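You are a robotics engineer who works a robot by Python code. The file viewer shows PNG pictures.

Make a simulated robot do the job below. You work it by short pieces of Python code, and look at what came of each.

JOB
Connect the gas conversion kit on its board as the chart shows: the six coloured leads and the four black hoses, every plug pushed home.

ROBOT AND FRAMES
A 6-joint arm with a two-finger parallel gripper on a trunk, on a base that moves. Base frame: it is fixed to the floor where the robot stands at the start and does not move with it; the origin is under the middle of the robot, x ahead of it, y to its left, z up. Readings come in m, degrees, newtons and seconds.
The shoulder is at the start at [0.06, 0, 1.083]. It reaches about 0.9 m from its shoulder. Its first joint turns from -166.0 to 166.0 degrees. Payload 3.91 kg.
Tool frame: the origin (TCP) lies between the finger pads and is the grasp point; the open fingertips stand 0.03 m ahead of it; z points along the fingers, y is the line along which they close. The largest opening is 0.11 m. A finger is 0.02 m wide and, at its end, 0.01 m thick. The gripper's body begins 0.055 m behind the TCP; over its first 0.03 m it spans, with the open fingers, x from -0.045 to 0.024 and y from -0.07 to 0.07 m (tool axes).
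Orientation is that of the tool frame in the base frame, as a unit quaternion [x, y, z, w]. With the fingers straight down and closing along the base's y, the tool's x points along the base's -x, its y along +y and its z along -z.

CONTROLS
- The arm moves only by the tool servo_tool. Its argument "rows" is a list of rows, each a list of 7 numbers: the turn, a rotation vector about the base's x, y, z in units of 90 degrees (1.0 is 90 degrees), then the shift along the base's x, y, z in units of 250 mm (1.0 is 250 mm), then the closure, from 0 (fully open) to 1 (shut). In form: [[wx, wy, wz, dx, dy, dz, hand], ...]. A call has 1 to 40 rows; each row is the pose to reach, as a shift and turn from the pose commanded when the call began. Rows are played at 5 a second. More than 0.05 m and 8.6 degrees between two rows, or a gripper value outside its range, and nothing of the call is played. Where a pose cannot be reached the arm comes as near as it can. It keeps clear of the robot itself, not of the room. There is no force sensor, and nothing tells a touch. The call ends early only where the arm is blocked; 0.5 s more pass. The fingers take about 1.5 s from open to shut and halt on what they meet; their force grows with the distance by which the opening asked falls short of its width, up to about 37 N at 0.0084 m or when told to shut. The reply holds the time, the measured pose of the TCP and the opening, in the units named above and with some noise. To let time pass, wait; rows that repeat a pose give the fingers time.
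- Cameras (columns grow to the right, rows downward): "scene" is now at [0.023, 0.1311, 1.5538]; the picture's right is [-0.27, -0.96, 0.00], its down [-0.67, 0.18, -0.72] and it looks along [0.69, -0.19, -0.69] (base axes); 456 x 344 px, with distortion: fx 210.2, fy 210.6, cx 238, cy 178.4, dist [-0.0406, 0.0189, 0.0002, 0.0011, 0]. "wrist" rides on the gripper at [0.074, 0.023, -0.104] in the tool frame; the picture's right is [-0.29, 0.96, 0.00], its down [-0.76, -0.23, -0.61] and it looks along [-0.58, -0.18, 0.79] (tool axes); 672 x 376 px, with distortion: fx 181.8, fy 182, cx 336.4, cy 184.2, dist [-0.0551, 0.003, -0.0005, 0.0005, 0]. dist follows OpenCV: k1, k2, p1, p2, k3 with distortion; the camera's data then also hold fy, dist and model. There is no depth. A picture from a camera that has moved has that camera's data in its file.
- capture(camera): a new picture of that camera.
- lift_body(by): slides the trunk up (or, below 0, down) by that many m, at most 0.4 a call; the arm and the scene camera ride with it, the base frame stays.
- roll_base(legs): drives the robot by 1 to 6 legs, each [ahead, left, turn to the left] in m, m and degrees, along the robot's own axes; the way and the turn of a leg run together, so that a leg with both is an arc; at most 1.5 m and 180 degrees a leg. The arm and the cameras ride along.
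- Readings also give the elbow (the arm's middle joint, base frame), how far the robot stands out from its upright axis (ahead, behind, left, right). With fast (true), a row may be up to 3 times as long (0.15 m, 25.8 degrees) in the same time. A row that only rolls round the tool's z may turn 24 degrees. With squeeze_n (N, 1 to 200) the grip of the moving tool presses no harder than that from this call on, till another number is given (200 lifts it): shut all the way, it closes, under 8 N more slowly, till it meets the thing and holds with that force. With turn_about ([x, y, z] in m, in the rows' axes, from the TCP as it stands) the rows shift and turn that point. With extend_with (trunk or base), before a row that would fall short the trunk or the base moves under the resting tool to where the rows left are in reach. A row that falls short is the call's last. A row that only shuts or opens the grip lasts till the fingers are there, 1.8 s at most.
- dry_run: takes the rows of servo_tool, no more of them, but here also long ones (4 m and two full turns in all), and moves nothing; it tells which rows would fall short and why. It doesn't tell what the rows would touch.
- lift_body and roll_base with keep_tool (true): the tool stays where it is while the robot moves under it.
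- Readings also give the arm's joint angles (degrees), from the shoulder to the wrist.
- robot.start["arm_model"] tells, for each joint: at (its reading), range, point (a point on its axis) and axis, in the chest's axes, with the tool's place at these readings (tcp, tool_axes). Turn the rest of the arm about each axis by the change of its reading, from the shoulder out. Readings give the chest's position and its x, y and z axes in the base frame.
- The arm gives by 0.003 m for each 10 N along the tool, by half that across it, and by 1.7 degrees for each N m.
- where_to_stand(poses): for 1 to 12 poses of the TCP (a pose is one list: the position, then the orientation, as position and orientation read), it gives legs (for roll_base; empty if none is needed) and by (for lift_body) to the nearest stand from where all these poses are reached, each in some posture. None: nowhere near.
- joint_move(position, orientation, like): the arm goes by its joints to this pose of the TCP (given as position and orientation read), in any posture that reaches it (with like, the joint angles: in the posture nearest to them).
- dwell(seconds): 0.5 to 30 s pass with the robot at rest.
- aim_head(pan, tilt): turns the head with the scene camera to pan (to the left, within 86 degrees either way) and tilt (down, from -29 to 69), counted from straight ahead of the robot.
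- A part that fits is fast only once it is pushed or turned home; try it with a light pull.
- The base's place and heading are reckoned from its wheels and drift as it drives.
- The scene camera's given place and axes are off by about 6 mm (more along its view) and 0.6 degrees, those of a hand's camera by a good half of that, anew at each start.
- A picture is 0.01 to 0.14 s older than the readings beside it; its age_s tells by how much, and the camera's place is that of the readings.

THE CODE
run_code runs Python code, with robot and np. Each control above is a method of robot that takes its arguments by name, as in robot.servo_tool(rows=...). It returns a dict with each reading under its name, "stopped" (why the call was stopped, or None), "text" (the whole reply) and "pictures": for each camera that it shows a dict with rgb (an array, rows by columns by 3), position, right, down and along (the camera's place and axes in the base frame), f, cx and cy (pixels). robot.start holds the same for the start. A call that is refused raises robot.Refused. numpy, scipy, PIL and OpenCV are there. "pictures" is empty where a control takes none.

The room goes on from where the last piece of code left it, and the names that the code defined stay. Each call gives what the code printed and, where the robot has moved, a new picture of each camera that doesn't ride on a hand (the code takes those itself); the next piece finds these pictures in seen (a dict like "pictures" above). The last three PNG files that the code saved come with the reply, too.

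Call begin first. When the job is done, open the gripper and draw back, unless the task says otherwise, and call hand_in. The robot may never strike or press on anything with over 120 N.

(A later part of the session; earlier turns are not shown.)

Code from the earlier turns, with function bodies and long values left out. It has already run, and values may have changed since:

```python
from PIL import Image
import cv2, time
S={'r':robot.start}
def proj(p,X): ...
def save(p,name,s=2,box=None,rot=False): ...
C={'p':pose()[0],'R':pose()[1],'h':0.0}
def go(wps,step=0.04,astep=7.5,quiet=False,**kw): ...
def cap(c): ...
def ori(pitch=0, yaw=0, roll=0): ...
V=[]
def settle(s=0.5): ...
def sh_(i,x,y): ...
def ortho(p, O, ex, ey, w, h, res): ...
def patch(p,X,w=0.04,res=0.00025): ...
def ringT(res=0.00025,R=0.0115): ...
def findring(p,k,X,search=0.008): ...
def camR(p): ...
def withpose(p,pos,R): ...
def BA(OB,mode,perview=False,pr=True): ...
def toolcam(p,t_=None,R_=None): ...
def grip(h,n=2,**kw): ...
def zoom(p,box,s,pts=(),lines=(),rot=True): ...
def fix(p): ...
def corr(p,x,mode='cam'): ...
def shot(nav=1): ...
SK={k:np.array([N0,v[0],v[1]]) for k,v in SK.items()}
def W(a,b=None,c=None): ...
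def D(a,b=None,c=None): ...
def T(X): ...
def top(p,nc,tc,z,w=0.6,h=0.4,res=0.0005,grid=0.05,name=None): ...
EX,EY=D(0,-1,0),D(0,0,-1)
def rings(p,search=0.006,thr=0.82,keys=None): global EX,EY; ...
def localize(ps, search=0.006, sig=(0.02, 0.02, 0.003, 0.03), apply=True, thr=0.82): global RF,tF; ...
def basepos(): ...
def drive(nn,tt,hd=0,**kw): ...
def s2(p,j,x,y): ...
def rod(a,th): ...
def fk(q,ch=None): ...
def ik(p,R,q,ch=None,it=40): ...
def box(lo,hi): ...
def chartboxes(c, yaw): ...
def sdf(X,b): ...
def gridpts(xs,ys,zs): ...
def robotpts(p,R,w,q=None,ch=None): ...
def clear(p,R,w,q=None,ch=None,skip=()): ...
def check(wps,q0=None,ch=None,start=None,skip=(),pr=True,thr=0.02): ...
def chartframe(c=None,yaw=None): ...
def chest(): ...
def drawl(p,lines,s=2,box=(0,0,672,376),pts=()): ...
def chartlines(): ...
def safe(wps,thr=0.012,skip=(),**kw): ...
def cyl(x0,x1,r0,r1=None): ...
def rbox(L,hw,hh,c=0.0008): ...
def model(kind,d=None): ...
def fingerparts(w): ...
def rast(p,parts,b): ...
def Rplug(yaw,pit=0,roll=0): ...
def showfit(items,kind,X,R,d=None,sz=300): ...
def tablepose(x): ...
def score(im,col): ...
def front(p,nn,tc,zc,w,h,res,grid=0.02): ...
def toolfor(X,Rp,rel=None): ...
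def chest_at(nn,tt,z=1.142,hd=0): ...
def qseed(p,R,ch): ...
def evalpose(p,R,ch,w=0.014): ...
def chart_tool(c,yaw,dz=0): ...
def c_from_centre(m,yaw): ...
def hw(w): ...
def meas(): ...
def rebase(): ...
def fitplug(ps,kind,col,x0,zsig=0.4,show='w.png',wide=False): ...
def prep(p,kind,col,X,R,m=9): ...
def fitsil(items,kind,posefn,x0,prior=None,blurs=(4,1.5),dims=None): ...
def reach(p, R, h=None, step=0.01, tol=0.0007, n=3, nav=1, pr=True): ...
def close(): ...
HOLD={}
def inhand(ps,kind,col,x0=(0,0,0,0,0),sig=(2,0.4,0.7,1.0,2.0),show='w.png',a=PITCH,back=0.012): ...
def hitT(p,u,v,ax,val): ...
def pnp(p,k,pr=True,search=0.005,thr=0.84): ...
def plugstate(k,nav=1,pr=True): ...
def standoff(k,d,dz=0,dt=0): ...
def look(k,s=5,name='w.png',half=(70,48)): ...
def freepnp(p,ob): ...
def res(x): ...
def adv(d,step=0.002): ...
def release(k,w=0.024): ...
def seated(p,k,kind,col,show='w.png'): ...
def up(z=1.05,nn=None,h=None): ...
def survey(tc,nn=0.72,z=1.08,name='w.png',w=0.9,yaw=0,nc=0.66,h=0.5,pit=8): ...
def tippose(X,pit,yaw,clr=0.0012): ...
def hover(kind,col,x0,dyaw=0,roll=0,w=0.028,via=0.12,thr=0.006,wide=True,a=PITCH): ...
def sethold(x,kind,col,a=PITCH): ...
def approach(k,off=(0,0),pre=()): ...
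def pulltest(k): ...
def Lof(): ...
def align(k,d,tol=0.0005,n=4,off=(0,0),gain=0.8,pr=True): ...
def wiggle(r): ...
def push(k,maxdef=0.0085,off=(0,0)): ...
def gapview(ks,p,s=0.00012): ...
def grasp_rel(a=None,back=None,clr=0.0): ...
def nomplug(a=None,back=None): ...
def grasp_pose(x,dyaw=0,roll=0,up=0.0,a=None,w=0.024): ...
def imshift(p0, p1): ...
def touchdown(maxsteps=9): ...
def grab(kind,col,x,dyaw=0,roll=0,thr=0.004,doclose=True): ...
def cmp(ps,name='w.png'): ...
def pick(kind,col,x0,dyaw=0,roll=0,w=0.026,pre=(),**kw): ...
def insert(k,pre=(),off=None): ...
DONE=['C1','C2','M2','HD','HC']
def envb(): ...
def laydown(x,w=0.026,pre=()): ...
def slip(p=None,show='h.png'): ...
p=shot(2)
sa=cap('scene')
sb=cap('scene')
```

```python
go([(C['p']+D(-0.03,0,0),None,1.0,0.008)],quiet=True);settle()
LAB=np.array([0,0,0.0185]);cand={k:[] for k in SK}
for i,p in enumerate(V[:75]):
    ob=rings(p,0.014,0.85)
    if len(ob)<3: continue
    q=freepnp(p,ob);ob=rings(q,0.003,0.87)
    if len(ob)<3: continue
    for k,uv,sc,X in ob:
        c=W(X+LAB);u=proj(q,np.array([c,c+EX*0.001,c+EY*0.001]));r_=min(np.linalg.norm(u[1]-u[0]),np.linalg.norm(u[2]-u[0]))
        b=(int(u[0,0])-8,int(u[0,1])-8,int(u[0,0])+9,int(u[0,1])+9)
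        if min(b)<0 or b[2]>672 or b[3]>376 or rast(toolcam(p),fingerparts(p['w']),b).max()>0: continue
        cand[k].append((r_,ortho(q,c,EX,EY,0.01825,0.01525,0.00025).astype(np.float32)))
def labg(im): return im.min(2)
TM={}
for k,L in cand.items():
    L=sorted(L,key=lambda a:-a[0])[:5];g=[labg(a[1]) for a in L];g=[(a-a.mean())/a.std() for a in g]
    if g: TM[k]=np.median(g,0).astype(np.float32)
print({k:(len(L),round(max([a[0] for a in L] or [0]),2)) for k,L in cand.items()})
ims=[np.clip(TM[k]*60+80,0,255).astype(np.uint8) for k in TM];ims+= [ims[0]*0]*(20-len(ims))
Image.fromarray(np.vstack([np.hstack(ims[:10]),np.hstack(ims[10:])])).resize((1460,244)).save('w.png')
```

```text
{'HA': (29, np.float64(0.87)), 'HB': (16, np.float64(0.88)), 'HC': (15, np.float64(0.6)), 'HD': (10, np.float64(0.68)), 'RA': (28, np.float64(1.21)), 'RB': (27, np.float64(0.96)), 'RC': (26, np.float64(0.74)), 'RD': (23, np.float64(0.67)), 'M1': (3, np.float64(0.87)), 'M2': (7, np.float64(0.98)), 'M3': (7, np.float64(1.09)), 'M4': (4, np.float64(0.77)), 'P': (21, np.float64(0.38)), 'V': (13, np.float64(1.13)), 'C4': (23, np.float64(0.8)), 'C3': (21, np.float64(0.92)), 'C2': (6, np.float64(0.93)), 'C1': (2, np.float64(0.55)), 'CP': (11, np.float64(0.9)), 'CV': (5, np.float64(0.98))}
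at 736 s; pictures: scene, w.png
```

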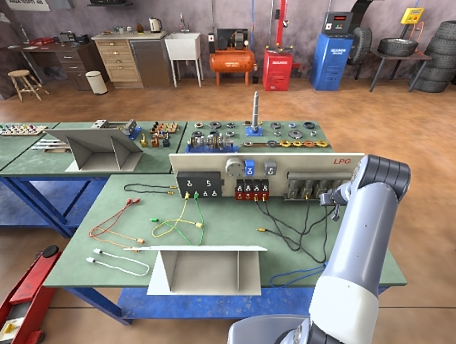

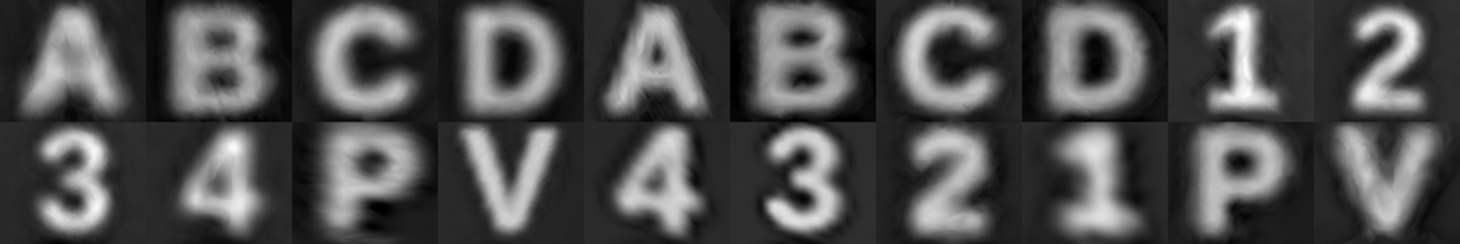

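```python
for k in list(TM): SK[k+'l']=SK[k]+LAB
_findring=findring
def findring(p,k,X,search=0.008):
    if not k.endswith('l'):
        return None if k in DONE else _findring(p,k,X,search)
    res=0.00025;Tm=TM[k[:-1]];m=int(search/res)
    im=ortho(p,W(X),EX,EY,(Tm.shape[1]+2*m)*res,(Tm.shape[0]+2*m)*res,res).astype(np.float32)
    if (im.sum(2)==0).mean()>0.02: return None
    u=proj(p,np.array([W(X),W(X)+EX*0.001,W(X)+EY*0.001]))
    if min(np.linalg.norm(u[1]-u[0]),np.linalg.norm(u[2]-u[0]))<0.35: return None
    sc=cv2.matchTemplate(labg(im),Tm,cv2.TM_CCOEFF_NORMED);y,x=np.unravel_index(sc.argmax(),sc.shape)
    if min(x,y)==0 or x==sc.shape[1]-1 or y==sc.shape[0]-1 or sc[y,x]<0.87: return None
    dx=0.5*(sc[y,x-1]-sc[y,x+1])/(sc[y,x-1]-2*sc[y,x]+sc[y,x+1]);dy=0.5*(sc[y-1,x]-sc[y+1,x])/(sc[y-1,x]-2*sc[y,x]+sc[y+1,x])
    Xw=W(X)+EX*(x+dx-m)*res+EY*(y+dy-m)*res
    return proj(p,Xw)[0],float(sc[y,x]),T(Xw)
go([(*standoff('M3',0.06,0.035,0.03),1.0,0.015)],quiet=True);settle();pa=shot()
go([(*standoff('M3',0.05,0.03,-0.03),1.0,0.015)],quiet=True);settle();pb=shot()
print([[o[0] for o in rings(q,0.012)] for q in(pa,pb)])
localize([pa,pb],0.012);localize([pa,pb],0.005)
approach('M3',off=(0,-0.0002));look('M3',name='w2.png')
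```

```text
[['HB', 'RC', 'RD', 'M1', 'HBl', 'HCl', 'HDl', 'RCl', 'RDl', 'M1l', 'M2l', 'M4l'], ['M1', 'M3', 'HDl', 'M1l', 'M2l', 'M3l']]
loc: 18 rings d mm [ 2.9  1.5 -0.9] yaw -0.08 rms 0.23
loc: 18 rings d mm [-0.   0.   0.1] yaw -0.00 rms 0.21
loc: 3 rings d mm [-0.5 -0.4  0.5] yaw 0.03 rms 0.07
face n -40.2 | tip t 0.91 z -1.70 | yaw 0.0 pitch -0.1  [M1 HDl M1l] shift [ 0.   0.1 -0.1] sd [1.  0.6 0.6] rms 0.1
face n -24.2 | tip t 0.40 z 0.36 | yaw 0.0 pitch -0.0  [M1 HDl M1l M2l M4l] shift [-1.  -0.6 -0.1] sd [0.4 0.2 0.2] rms 0.2
face n -24.1 | tip t 0.39 z 0.36 | yaw 0.0 pitch -0.0  [M1 HDl M1l M2l M4l] shift [-1.  -0.6 -0.1] sd [0.4 0.2 0.2] rms 0.2
face n -14.9 | tip t 0.57 z -0.06 | yaw 0.1 pitch -0.1  [M1 M1l M2l M4l] shift [-0.  -0.1  1.1] sd [0.4 0.2 0.2] rms 0.2
face n -14.9 | tip t 0.55 z -0.05 | yaw 0.0 pitch -0.1  [M1 M1l M2l M4l] shift [ 0.1 -0.1  1.1] sd [0.4 0.2 0.2] rms 0.2
face n -14.8 | tip t -0.69 z -0.16 | yaw 0.1 pitch -0.1  [M1 M1l M2l M4l] shift [-0.7  0.1 -0.1] sd [0.4 0.2 0.2] rms 0.2
at 747 s; pictures: scene, w2.png
```

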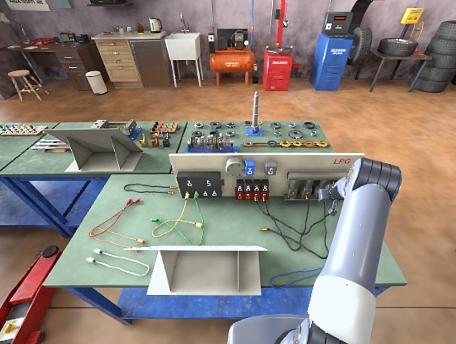

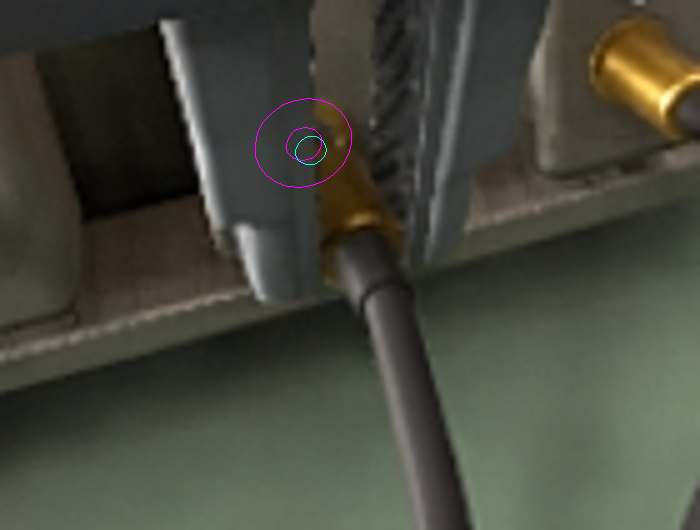

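```python
def push(k,maxdef=0.0085,off=(0,0)):
    L=Lof();X,tip=plugstate(k,pr=False)[:2];n0=X[0];tot=0;log=[]
    def st(tag=''):
        X,tip,Rp,P,R=plugstate(k,pr=False);de=n0+tot-X[0]
        log.append(tag+'%.1f(%.1f|%.1f,%.1f)'%(X[0]*1000,de*1000,tip[1]*1000,tip[2]*1000));return X,tip,de
    d=(-L+0.0028)-n0;adv(d,0.001);tot+=d;X,tip,de=st()
    wig=[0,0.0011,0.0019,0.0027]
    for i in range(20):
        if X[0]<-L+0.0022 and de>0.0026:
            if not wig: print('MISS',*log);adv(-tot);return False
            r=wig.pop(0);e=np.array([0.003-de,off[0]-tip[1],off[1]-tip[2]])
            if r==0: go([(C['p']+D(e*[1,1.2,1.2]),None,1.0)],quiet=True);tot+=e[0];settle()
            else:
                if de>0.0037: adv(e[0]);tot+=e[0]
                wiggle(r)
            X,tip,de=st('w%.1f:'%(r*1000));continue
        d=0.002 if X[0]<-L+0.0022 else (0.003 if X[0]<-0.003 else 0.0018);d=min(d,maxdef+0.001-de)
        adv(d);tot+=d;prev=X[0];X,tip,de=st()
        if de>maxdef or (X[0]>-0.0012 and de>0.007 and X[0]-prev<0.0005): break
    print('push face(defl|t,z):',*log)
    look(k,s=8,half=(35,30))
    adv(-de);X2=plugstate(k,pr=False)[0];print('unloaded face n %.1f'%(X2[0]*1000))
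    return X2[0]>-0.0015
align('M3',0.015,off=(0,-0.0002),n=3);p0=shot(2);ok=push('M3',off=(0,-0.0002));print(ok);cmp([p0,shot(2)],'h.png')
```

```text
face n -14.8 | tip t -0.69 z -0.16 | yaw 0.1 pitch -0.1  [M1 M1l M2l M4l] shift [-0.7  0.1 -0.1] sd [0.4 0.2 0.2] rms 0.2
face n -15.6 | tip t -0.47 z -0.50 | yaw 0.1 pitch -0.0  [M1 M1l M2l M4l] shift [ 0.  -0.5  0.1] sd [0.4 0.2 0.2] rms 0.2
face n -15.6 | tip t -0.45 z -0.49 | yaw 0.1 pitch -0.0  [M1 M1l M2l M4l] shift [ 0.  -0.4  0.1] sd [0.4 0.2 0.2] rms 0.2
push face(defl|t,z): -9.5(0.3|0.3,-0.8) -6.7(0.5|0.2,-0.8) -5.1(1.9|0.2,-0.8) -4.0(3.8|0.2,-0.9) -0.7(3.5|0.1,-0.8) 0.4(4.2|0.2,-0.8) 0.5(5.9|0.2,-0.9) 0.5(7.7|0.2,-0.9)
unloaded face n 0.4
True
at 760 s; pictures: scene, w.png, h.png
```

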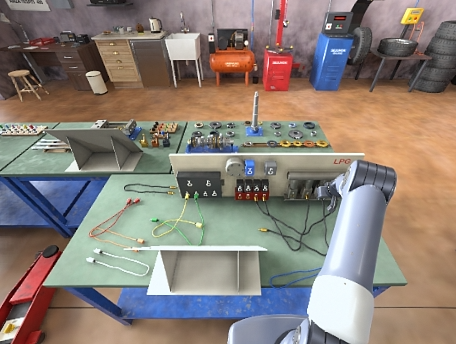

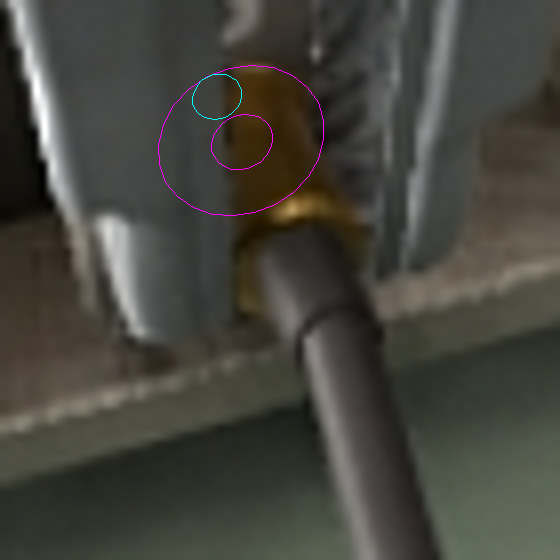

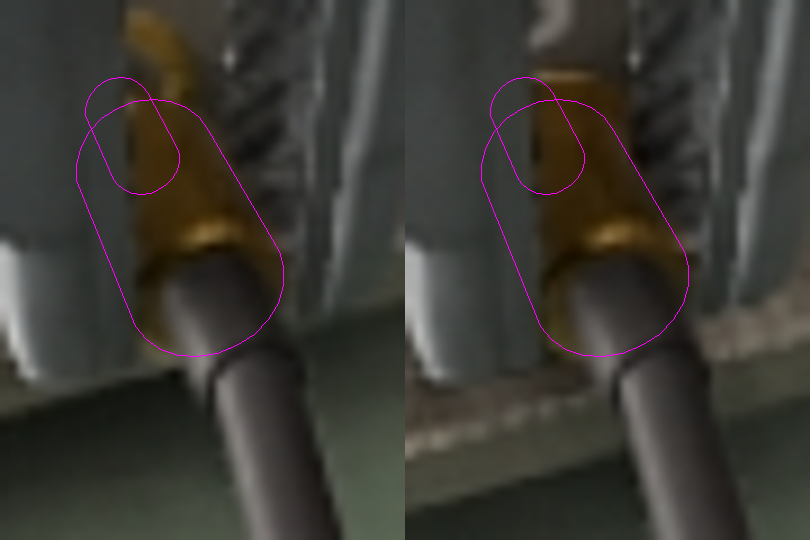

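```python
pulltest('M3');release('M3');DONE.append('M3');up(0.98,0.72)
p=survey(-0.02,nn=0.62,z=1.04,w=0.8,nc=0.66,h=0.40)
```

```text
after light pull: face n 0.5
loc: 12 rings d mm [ 0.1 -0.2 -1.5] yaw 0.04 rms 0.07
at 769 s; pictures: scene, w.png
```

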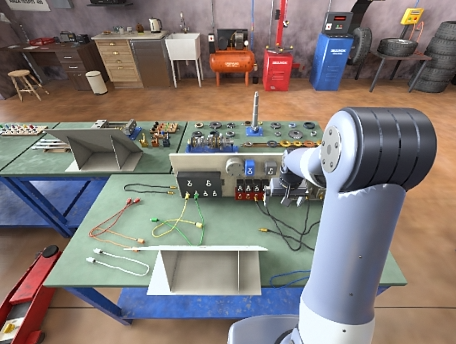

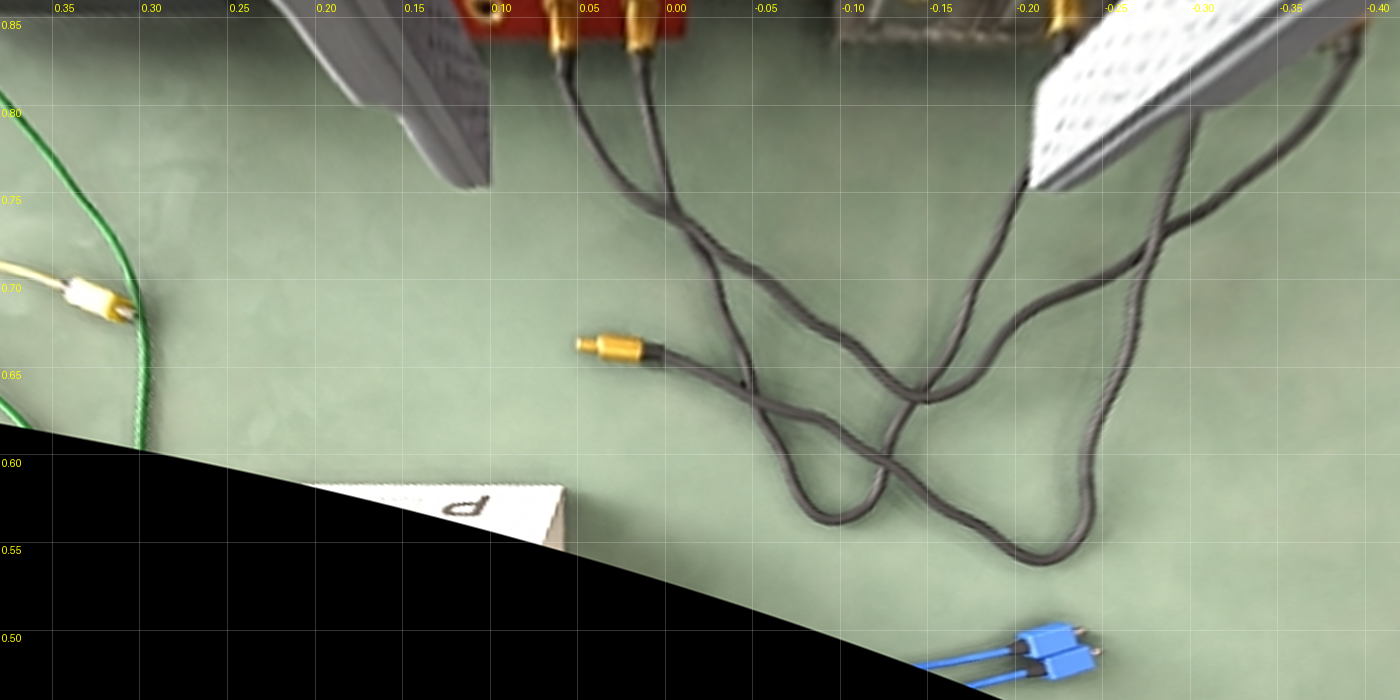

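```python
x=pick('hose','brass',[662,38,787,85,0],w=0.026);s_=slip()
```

```text
loc: 3 rings d mm [0.2 1.2 1.2] yaw 0.00 rms 0.06
plug [661.   35.1 786.9  84.2  -0.1] cost 4.5
plug [661.   35.2 786.9  84.2  -0.1] cost 4.5
 reach err [1.4 1.9 0.6] [0.2 0.1 0.3]
 reach err [ 1.2 -0.8  0.6] [-0.4  0.3 -0.2]
touch 2.9:(-0.88,2.39) 1.8:(0.07,1.36) -0.6:(0.76,0.37) -0.3:(0.24,0.20) -0.3:(-0.09,0.10) -0.3:(0.05,-0.06)
inhand [ 3.01 -0.14 -0.   -0.18  0.02] cost 5.3
inhand [-0.35 -0.14 -0.01 -0.48 -0.  ] cost 5.1
width 0.0114
inhand [-0.32 -0.14  0.01  0.18 -0.06] cost 6.4
lifted, width 0.0114
inhand [-0.34 -0.13  1.3   0.16 -0.  ] cost 6.0
inhand [-0.34 -0.12  2.31  0.15 -0.  ] cost 5.0
slip z 1.0
at 789 s; pictures: scene, h0.png, w.png, h.png
```

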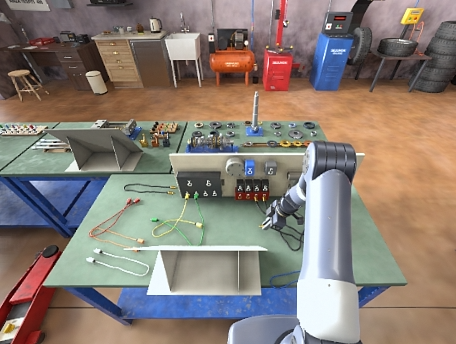

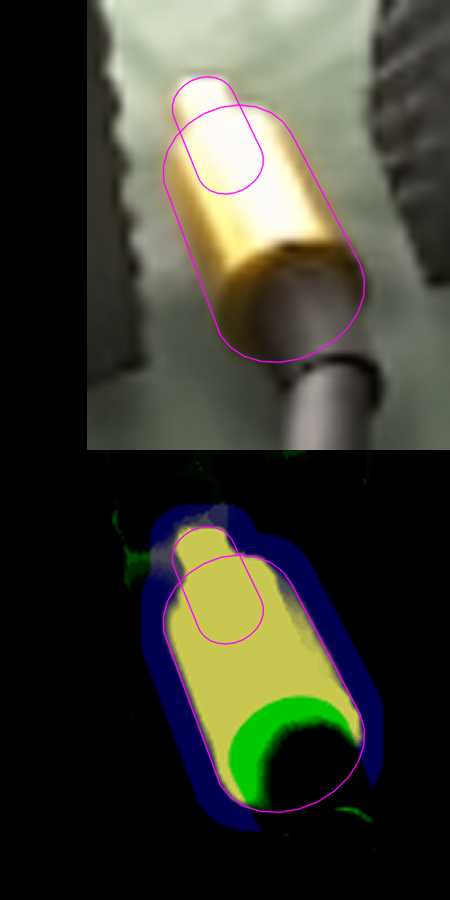

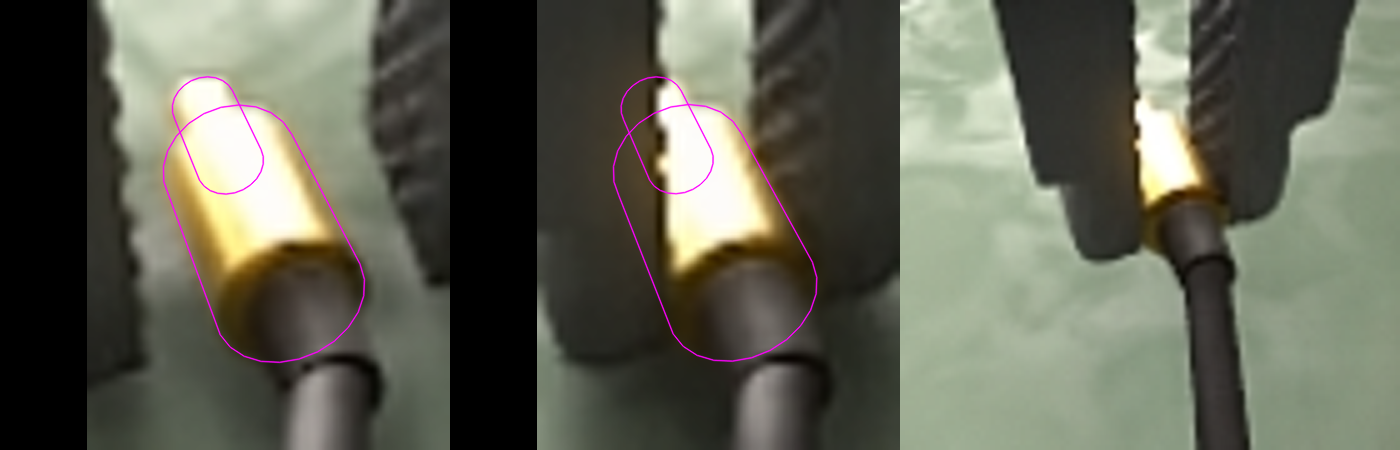

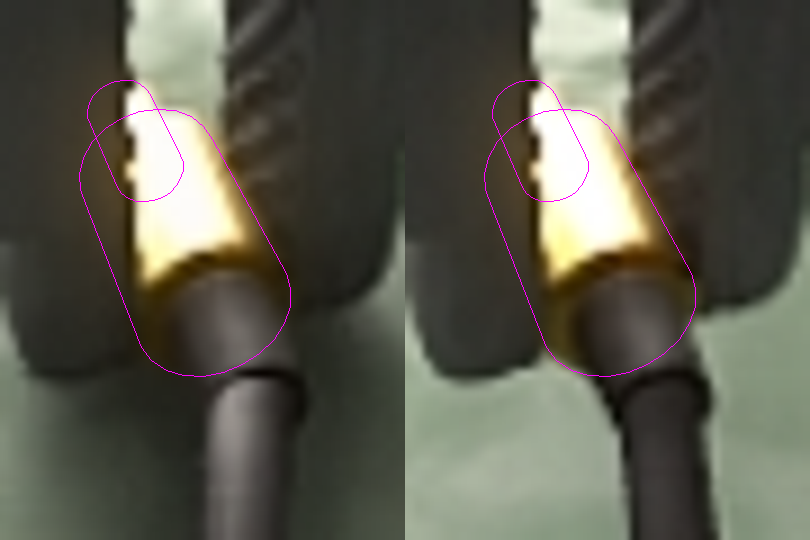

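```python
ok=insert('HB',pre=[(W(0.68,0.06,0.90),ori(26,55),1.0),(W(0.72,0.09,0.90),ori(26,5),1.0)],off=(0,-0.0005))
```

```text
loc: 11 rings d mm [-0.2 -1.4  0.6] yaw -0.09 rms 0.15
face n -38.6 | tip t -0.21 z -0.73 | yaw -0.1 pitch -0.4  [HA M1 C4 C3 CP M1l M2l M3l C4l C3l C2l CPl] shift [-0.1 -0.1 -0.1] sd [0.2 0.2 0.1] rms 0.3
face n -25.1 | tip t 0.18 z -0.54 | yaw -0.1 pitch -0.4  [HA M1 C4 C3 CP HAl HDl M1l M2l M3l C4l C3l] shift [0.2 0.2 0.4] sd [0.2 0.2 0.1] rms 0.3
face n -25.1 | tip t 0.18 z -0.54 | yaw -0.1 pitch -0.4  [HA M1 C4 C3 CP HAl HDl M1l M2l M3l C4l C3l] shift [0.2 0.2 0.4] sd [0.2 0.2 0.1] rms 0.3
face n -14.8 | tip t 0.19 z -0.64 | yaw -0.1 pitch -0.5  [HA M1 C4 C3 HAl HDl M1l M2l M3l C4l C3l] shift [-0.2 -0.3 -0.1] sd [0.2 0.2 0.1] rms 0.3
push face(defl|t,z): -10.1(0.9|0.1,-0.4) -9.2(2.0|0.0,-0.4) -6.7(2.5|0.1,-0.4) -5.6(4.4|0.0,-0.4) -4.4(6.2|0.0,-0.4) -0.5(5.3|0.0,-0.5) 0.1(6.5|0.0,-0.5) 0.1(8.3|0.0,-0.5)
unloaded face n 0.1
ok True width 0.0114
at 814 s; pictures: scene, w.png, h.png
```

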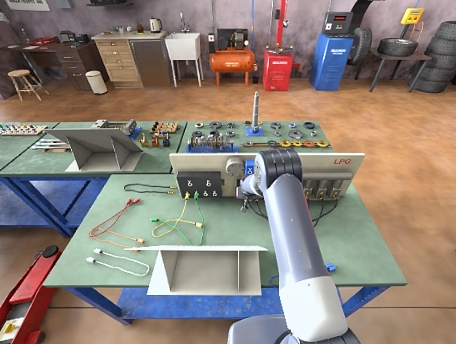

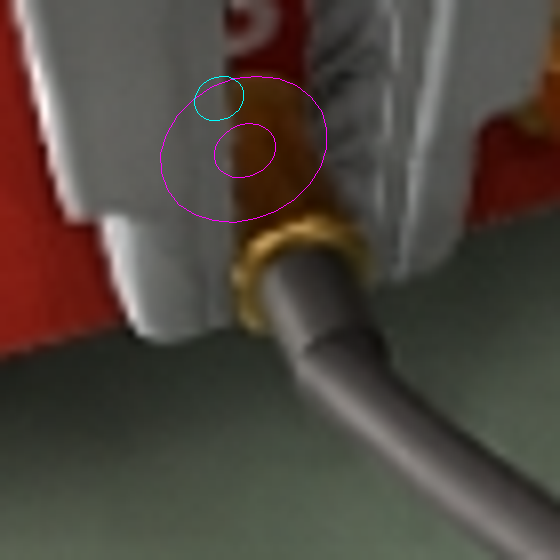

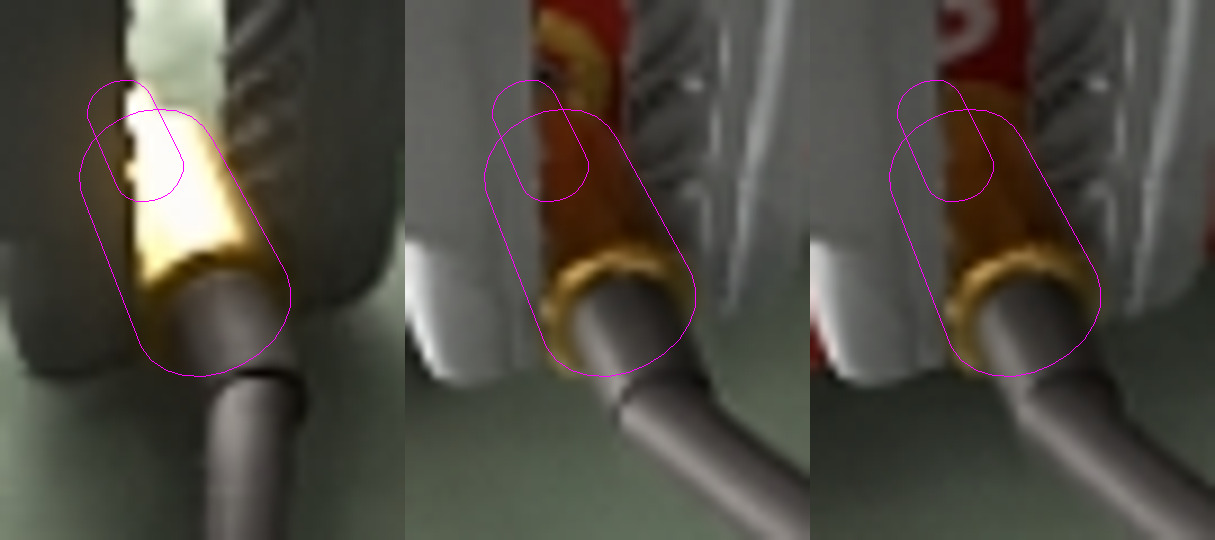

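```python
pulltest('HB');release('HB',0.022);DONE.append('HB');up(0.98,0.72)
safe([(W(0.62,-0.05,1.0),ori(10,0),0.5)],quiet=True)
p=survey(-0.17,nn=0.50,z=0.98,w=0.6,nc=0.55,h=0.32,pit=5)
```

```text
after light pull: face n 0.1
loc: 9 rings d mm [-1.5  0.6 -0.1] yaw 0.24 rms 0.12
at 825 s; pictures: scene, w.png
```

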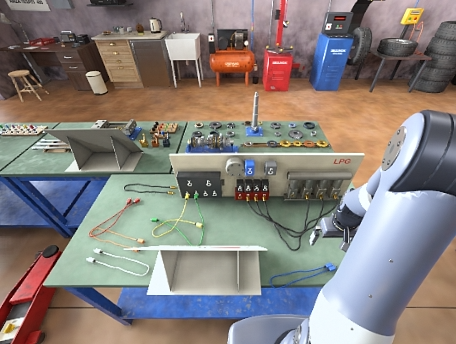

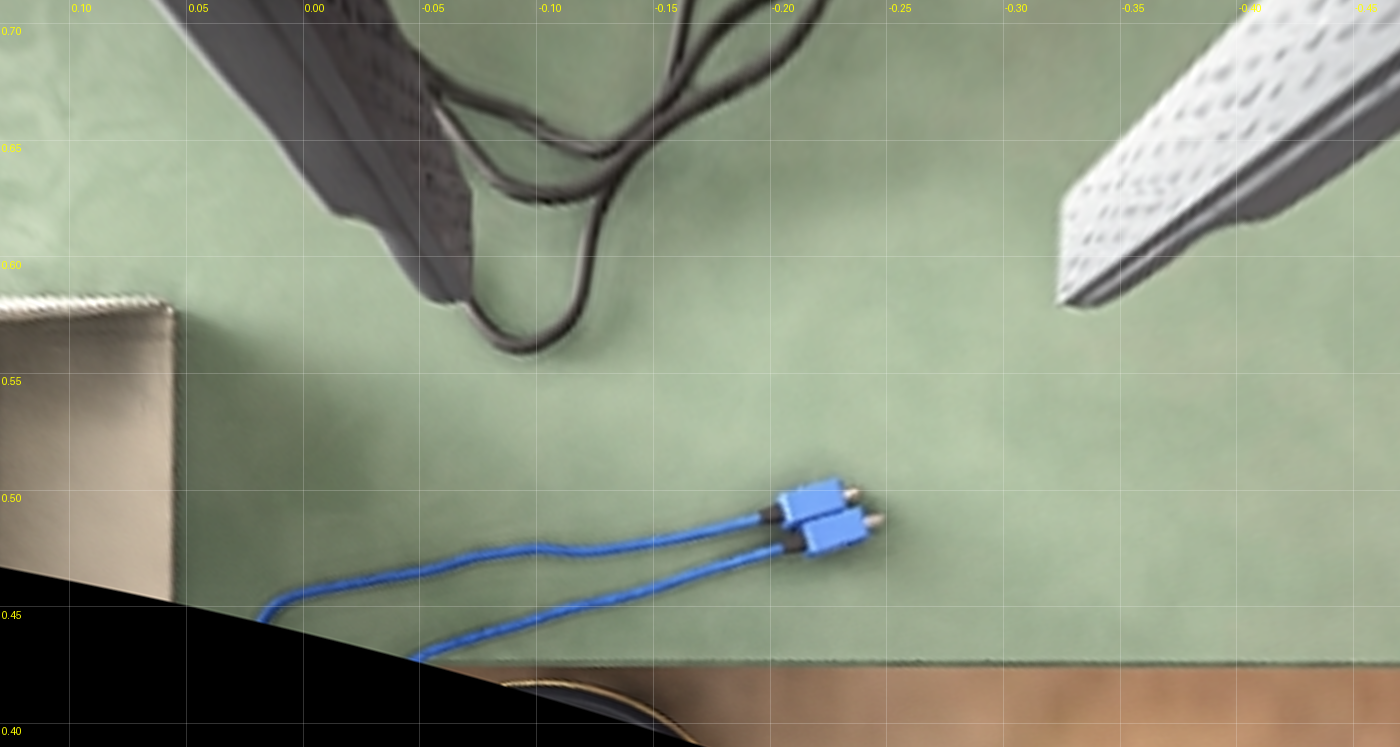

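```python
def cablegrab(X,yaw,pit=3,w=0.014,pre=(),wclose=0.0005):
    safe(list(pre)+[(*tippose([X[0],X[1],0.08],pit,yaw),hw(w)),(*tippose([X[0],X[1],0.02],pit,yaw),hw(w),0.02)],quiet=True);settle();p=shot(2)
    top(p,X[0],X[1],0.783,0.1,0.08,0.00015,grid=0.01,name='w2.png')
def cableclose(X,yaw,pit=3,wclose=0.0005):
    gp,gR=tippose(X[:2],pit,yaw,0)
    reach(gp+[0,0,0.009],gR,n=1);reach(gp+[0,0,0.003],gR,step=0.004,n=1);touchdown()
    go([(None,None,hw(0.008)),(None,None,hw(wclose)),(None,None,hw(wclose)),(None,None,hw(wclose))],quiet=True);settle()
    go([(C['p']+[0,0,0.025],None,None,0.008)],quiet=True);settle();print('width',S['r']['width']);save(shot(),'w.png',2,rot=True)
cablegrab([0.474,-0.115],-88)
```

```text
at 829 s; pictures: scene, w2.png
```

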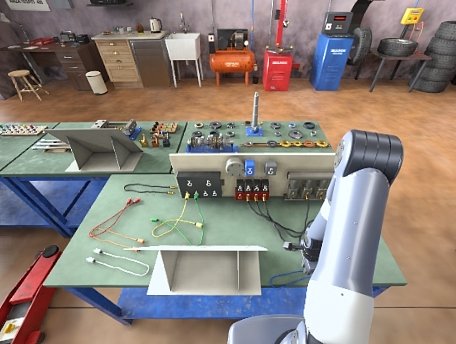

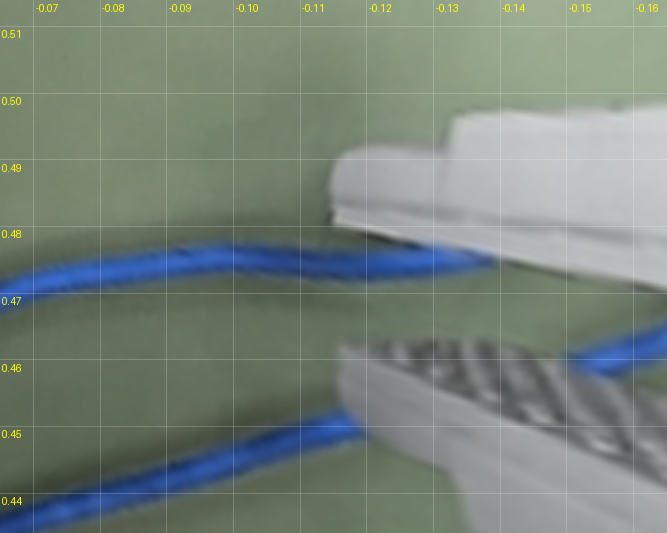

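```python
cableclose([0.4745,-0.108],-88)
if S['r']['width']>0.0015:
    safe([(*tippose([0.52,-0.18,0.04],3,-80),None),(*tippose([0.57,-0.29,0.04],3,-55),None),(*tippose([0.57,-0.29,0.003],3,-55),None,0.01)],thr=0.0,step=0.015,quiet=True)
    go([(None,None,hw(0.008)),(None,None,hw(0.016)),(None,None,hw(0.016))],quiet=True);up(0.96)
    p=survey(-0.27,nn=0.52,z=0.98,w=0.6,nc=0.57,h=0.34,pit=5,name='w2.png')
```

```text
reach err [-0.8 -0.7 -0.9] [ 0.2  0.2 -0.2]
 reach err [ 0.3 -0.3  1.7] [ 0.1 -0.1  0.1]
touch 3.8:(0.03,0.14) 2.2:(-1.03,0.72) 0.8:(0.06,-0.04) 0.4:(0.54,-0.07) -0.1:(-0.66,0.33) -0.2:(0.21,-0.04) -0.2:(-0.09,0.04)
width 0.0028
loc: 15 rings d mm [ 0.9 -1.3 -1.3] yaw -0.21 rms 0.09
at 852 s; pictures: scene, w.png, w2.png
```

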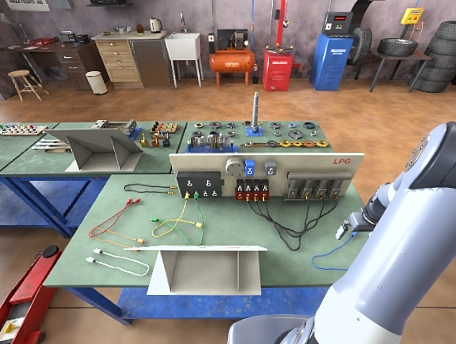

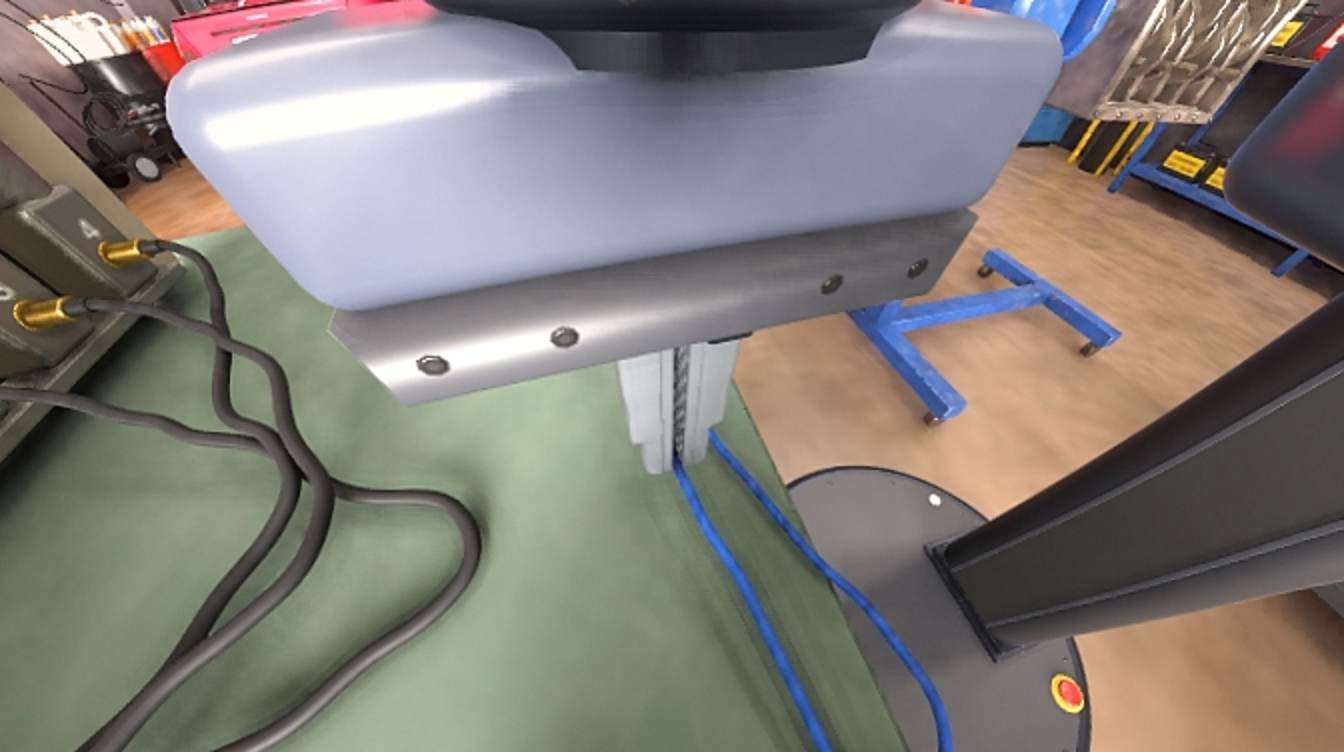

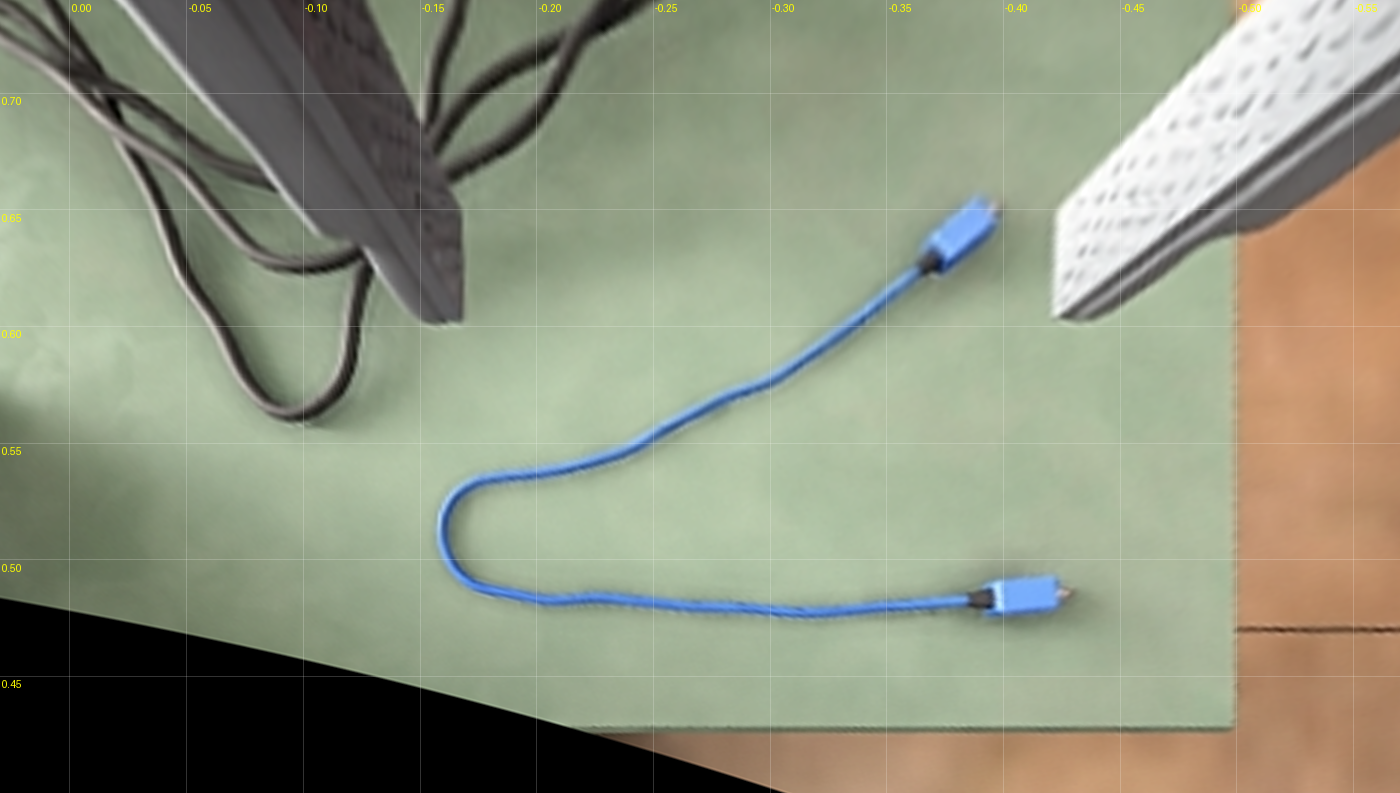

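```python
safe([(W(0.56,-0.2,1.2),ori(12,0),0.7),(W(0.62,-0.02,1.2),ori(12,0),0.7)],quiet=True)
drive(0.11,0.58)
safe([(W(0.68,0.48,1.08),ori(20,0),0.0)],quiet=True);settle();p=shot();localize([p],0.02);localize([p])
p=survey(0.64,nn=0.76,z=1.08,w=0.6,nc=0.80,h=0.4,pit=14)
```

```text
base (array([0.1101, 0.5876]), np.float64(-0.25051382197861827)) None tcp [0.6173 0.5752 1.2011]
loc: 8 rings d mm [-4.4 -3.   1.4] yaw -0.18 rms 0.07
loc: 9 rings d mm [-0.1  0.1  0.2] yaw 0.01 rms 0.06
loc: 3 rings d mm [-1.3  2.4  0.2] yaw 0.20 rms 0.06
at 864 s; pictures: scene, w.png
```

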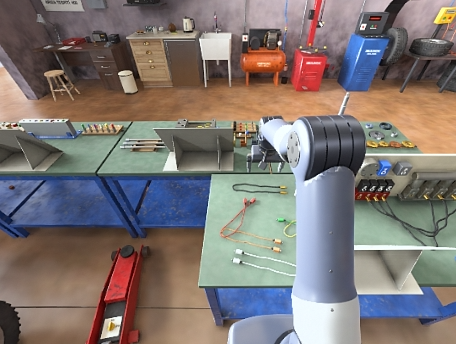

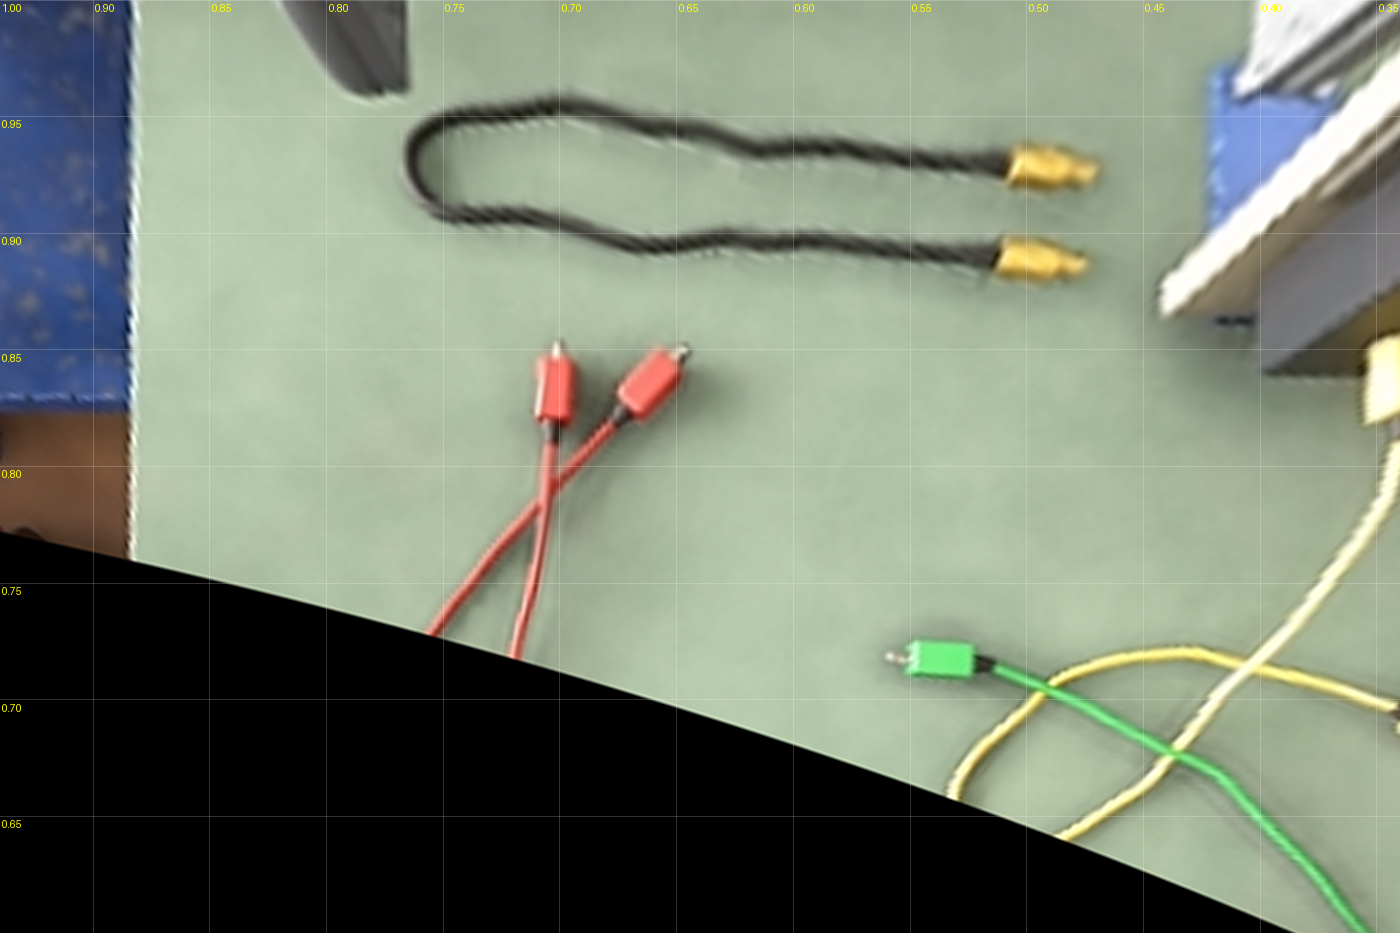

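```python
wps=[(*tippose([0.86,0.58,0.15],28,0),1.0),(*tippose([0.916,0.555,0.05],28,0),1.0),(*tippose([0.916,0.555,0.012],28,0),1.0,0.01)]
safe(wps,thr=0.008);settle();p=shot();top(p,0.9,0.54,0.784,0.16,0.12,0.0002,grid=0.01,name='w2.png')
gp,gR=tippose([0.916,0.555],28,0,0.0015);reach(gp,gR,step=0.004,n=2)
go([(C['p']+D(-0.11,0.012,0),None,1.0,0.008)]);go([(C['p']+D(0.008,0,0.0),None,1.0),(C['p']+D(0.008,0,0.05),None,1.0,0.015)],quiet=True)
p=survey(0.6,nn=0.76,z=1.04,w=0.5,nc=0.82,h=0.34,pit=14)
```

```text
t=866 p [1.006  0.2806 0.8246] err mm [ 0.9 -2.4 -0.6] deg [-0.2  0.2 -0.1] w 0.0002 J [3.0, 84.8, 0.0, 35.8, 2.5, 31.3, -4.8]
 reach err [-0.4  0.6 -0.1] [-0.2  0.1 -0.1]
 reach err [-0.5  0.8  0.6] [0.4 0.  0.3]
t=872 p [0.9019 0.3256 0.8148] err mm [-0.7  0.9  1.3] deg [ 0.2 -0.1  0.3] w 0.0002 J [2.3, 72.4, 0.0, 69.5, 9.0, 10.2, -11.2]
loc: 7 rings d mm [ 1.1 -1.9 -1. ] yaw -0.16 rms 0.06
at 876 s; pictures: scene, w2.png, w.png
```

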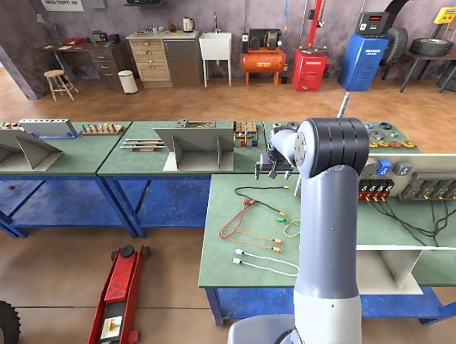

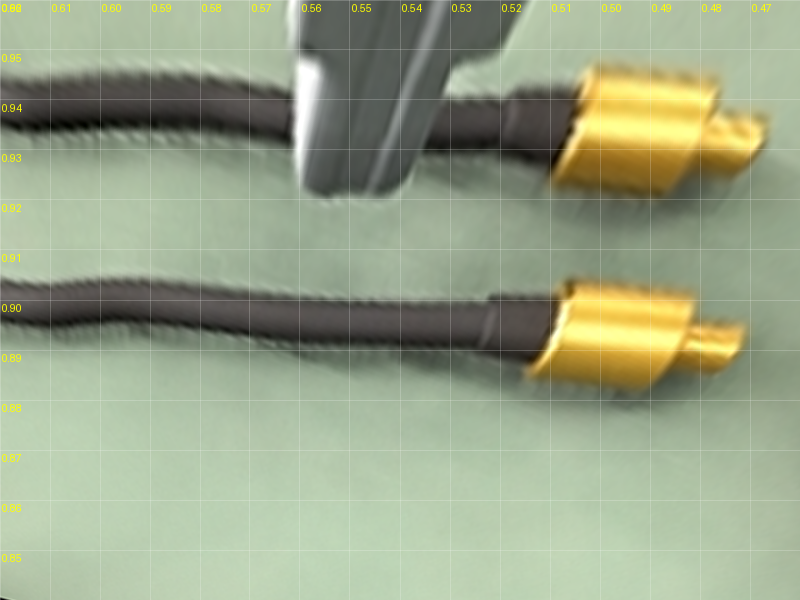

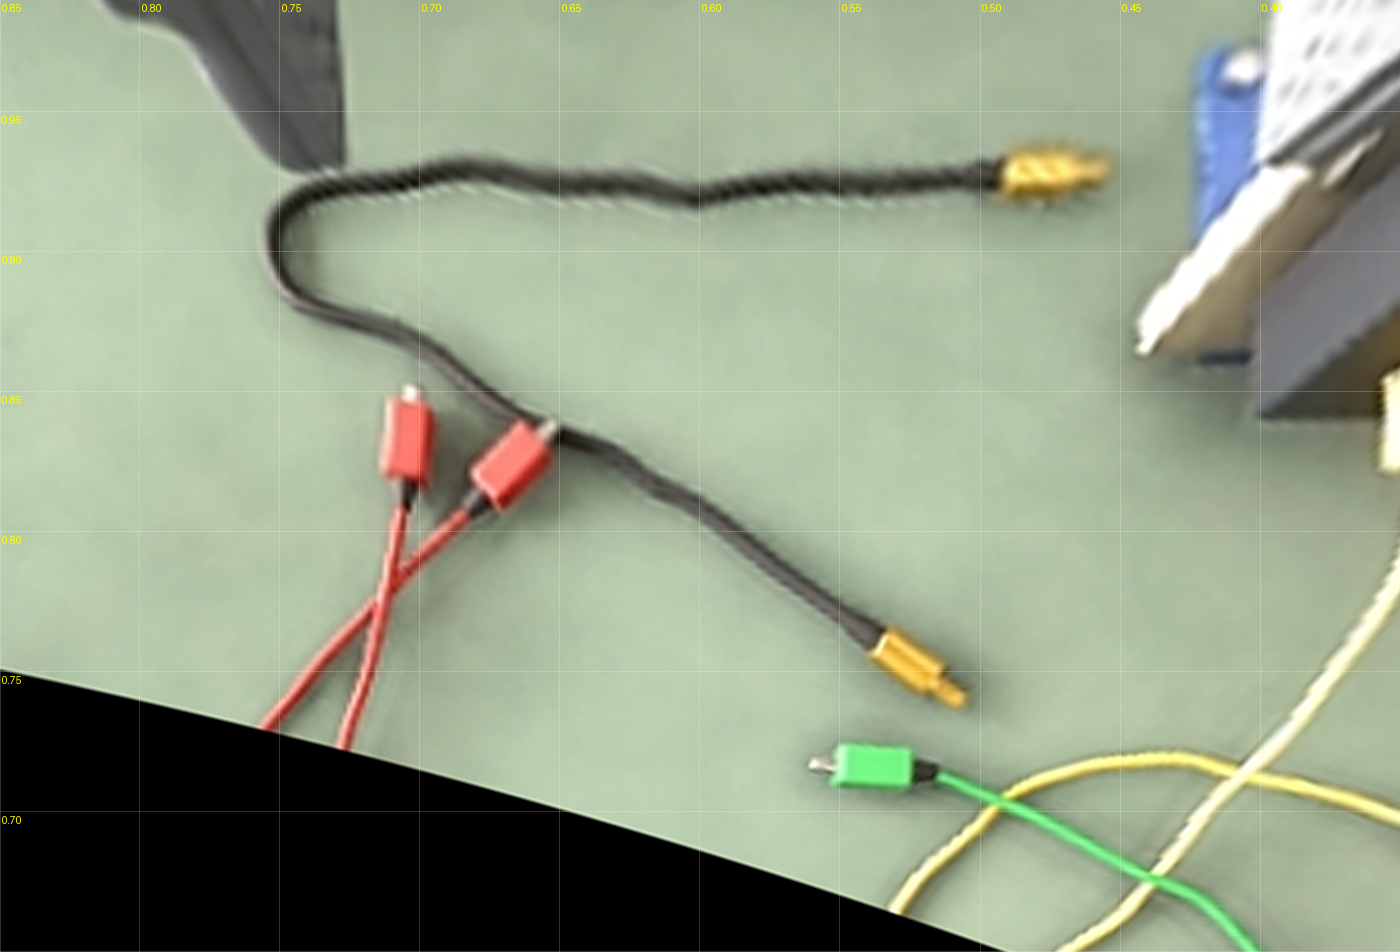

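```python
x=pick('hose','brass',[746,515,787,-124,0],pre=[(W(0.74,0.56,0.98),ori(15,-60),0.75)],w=0.024);s_=slip()
```

```text
too few rings 0
plug [ 744.9  517.   787.  -126.8   -0.1] cost 2.2
plug [ 744.9  517.   787.  -126.8   -0.1] cost 2.2
 reach err [ 1.  -0.3 -0.5] [0.2 0.1 0.1]
 reach err [-0.9 -0.1  0.2] [ 0.1 -0.4  0. ]
touch 1.5:(-0.54,1.91) -0.7:(-0.10,0.96) -0.7:(0.19,0.10) -0.7:(-0.17,0.04)
inhand [-0.72 -0.14  0.    0.89 -0.04] cost 3.5
width 0.0122
inhand [-0.6  -0.14  0.01  0.18 -0.08] cost 5.0
lifted, width 0.0123
inhand [-0.66 -0.12  0.82  0.16 -0.  ] cost 4.6
inhand [-0.66 -0.11  0.86  0.16 -0.  ] cost 4.0
slip z 0.0
at 894 s; pictures: scene, h0.png, w.png, h.png
```

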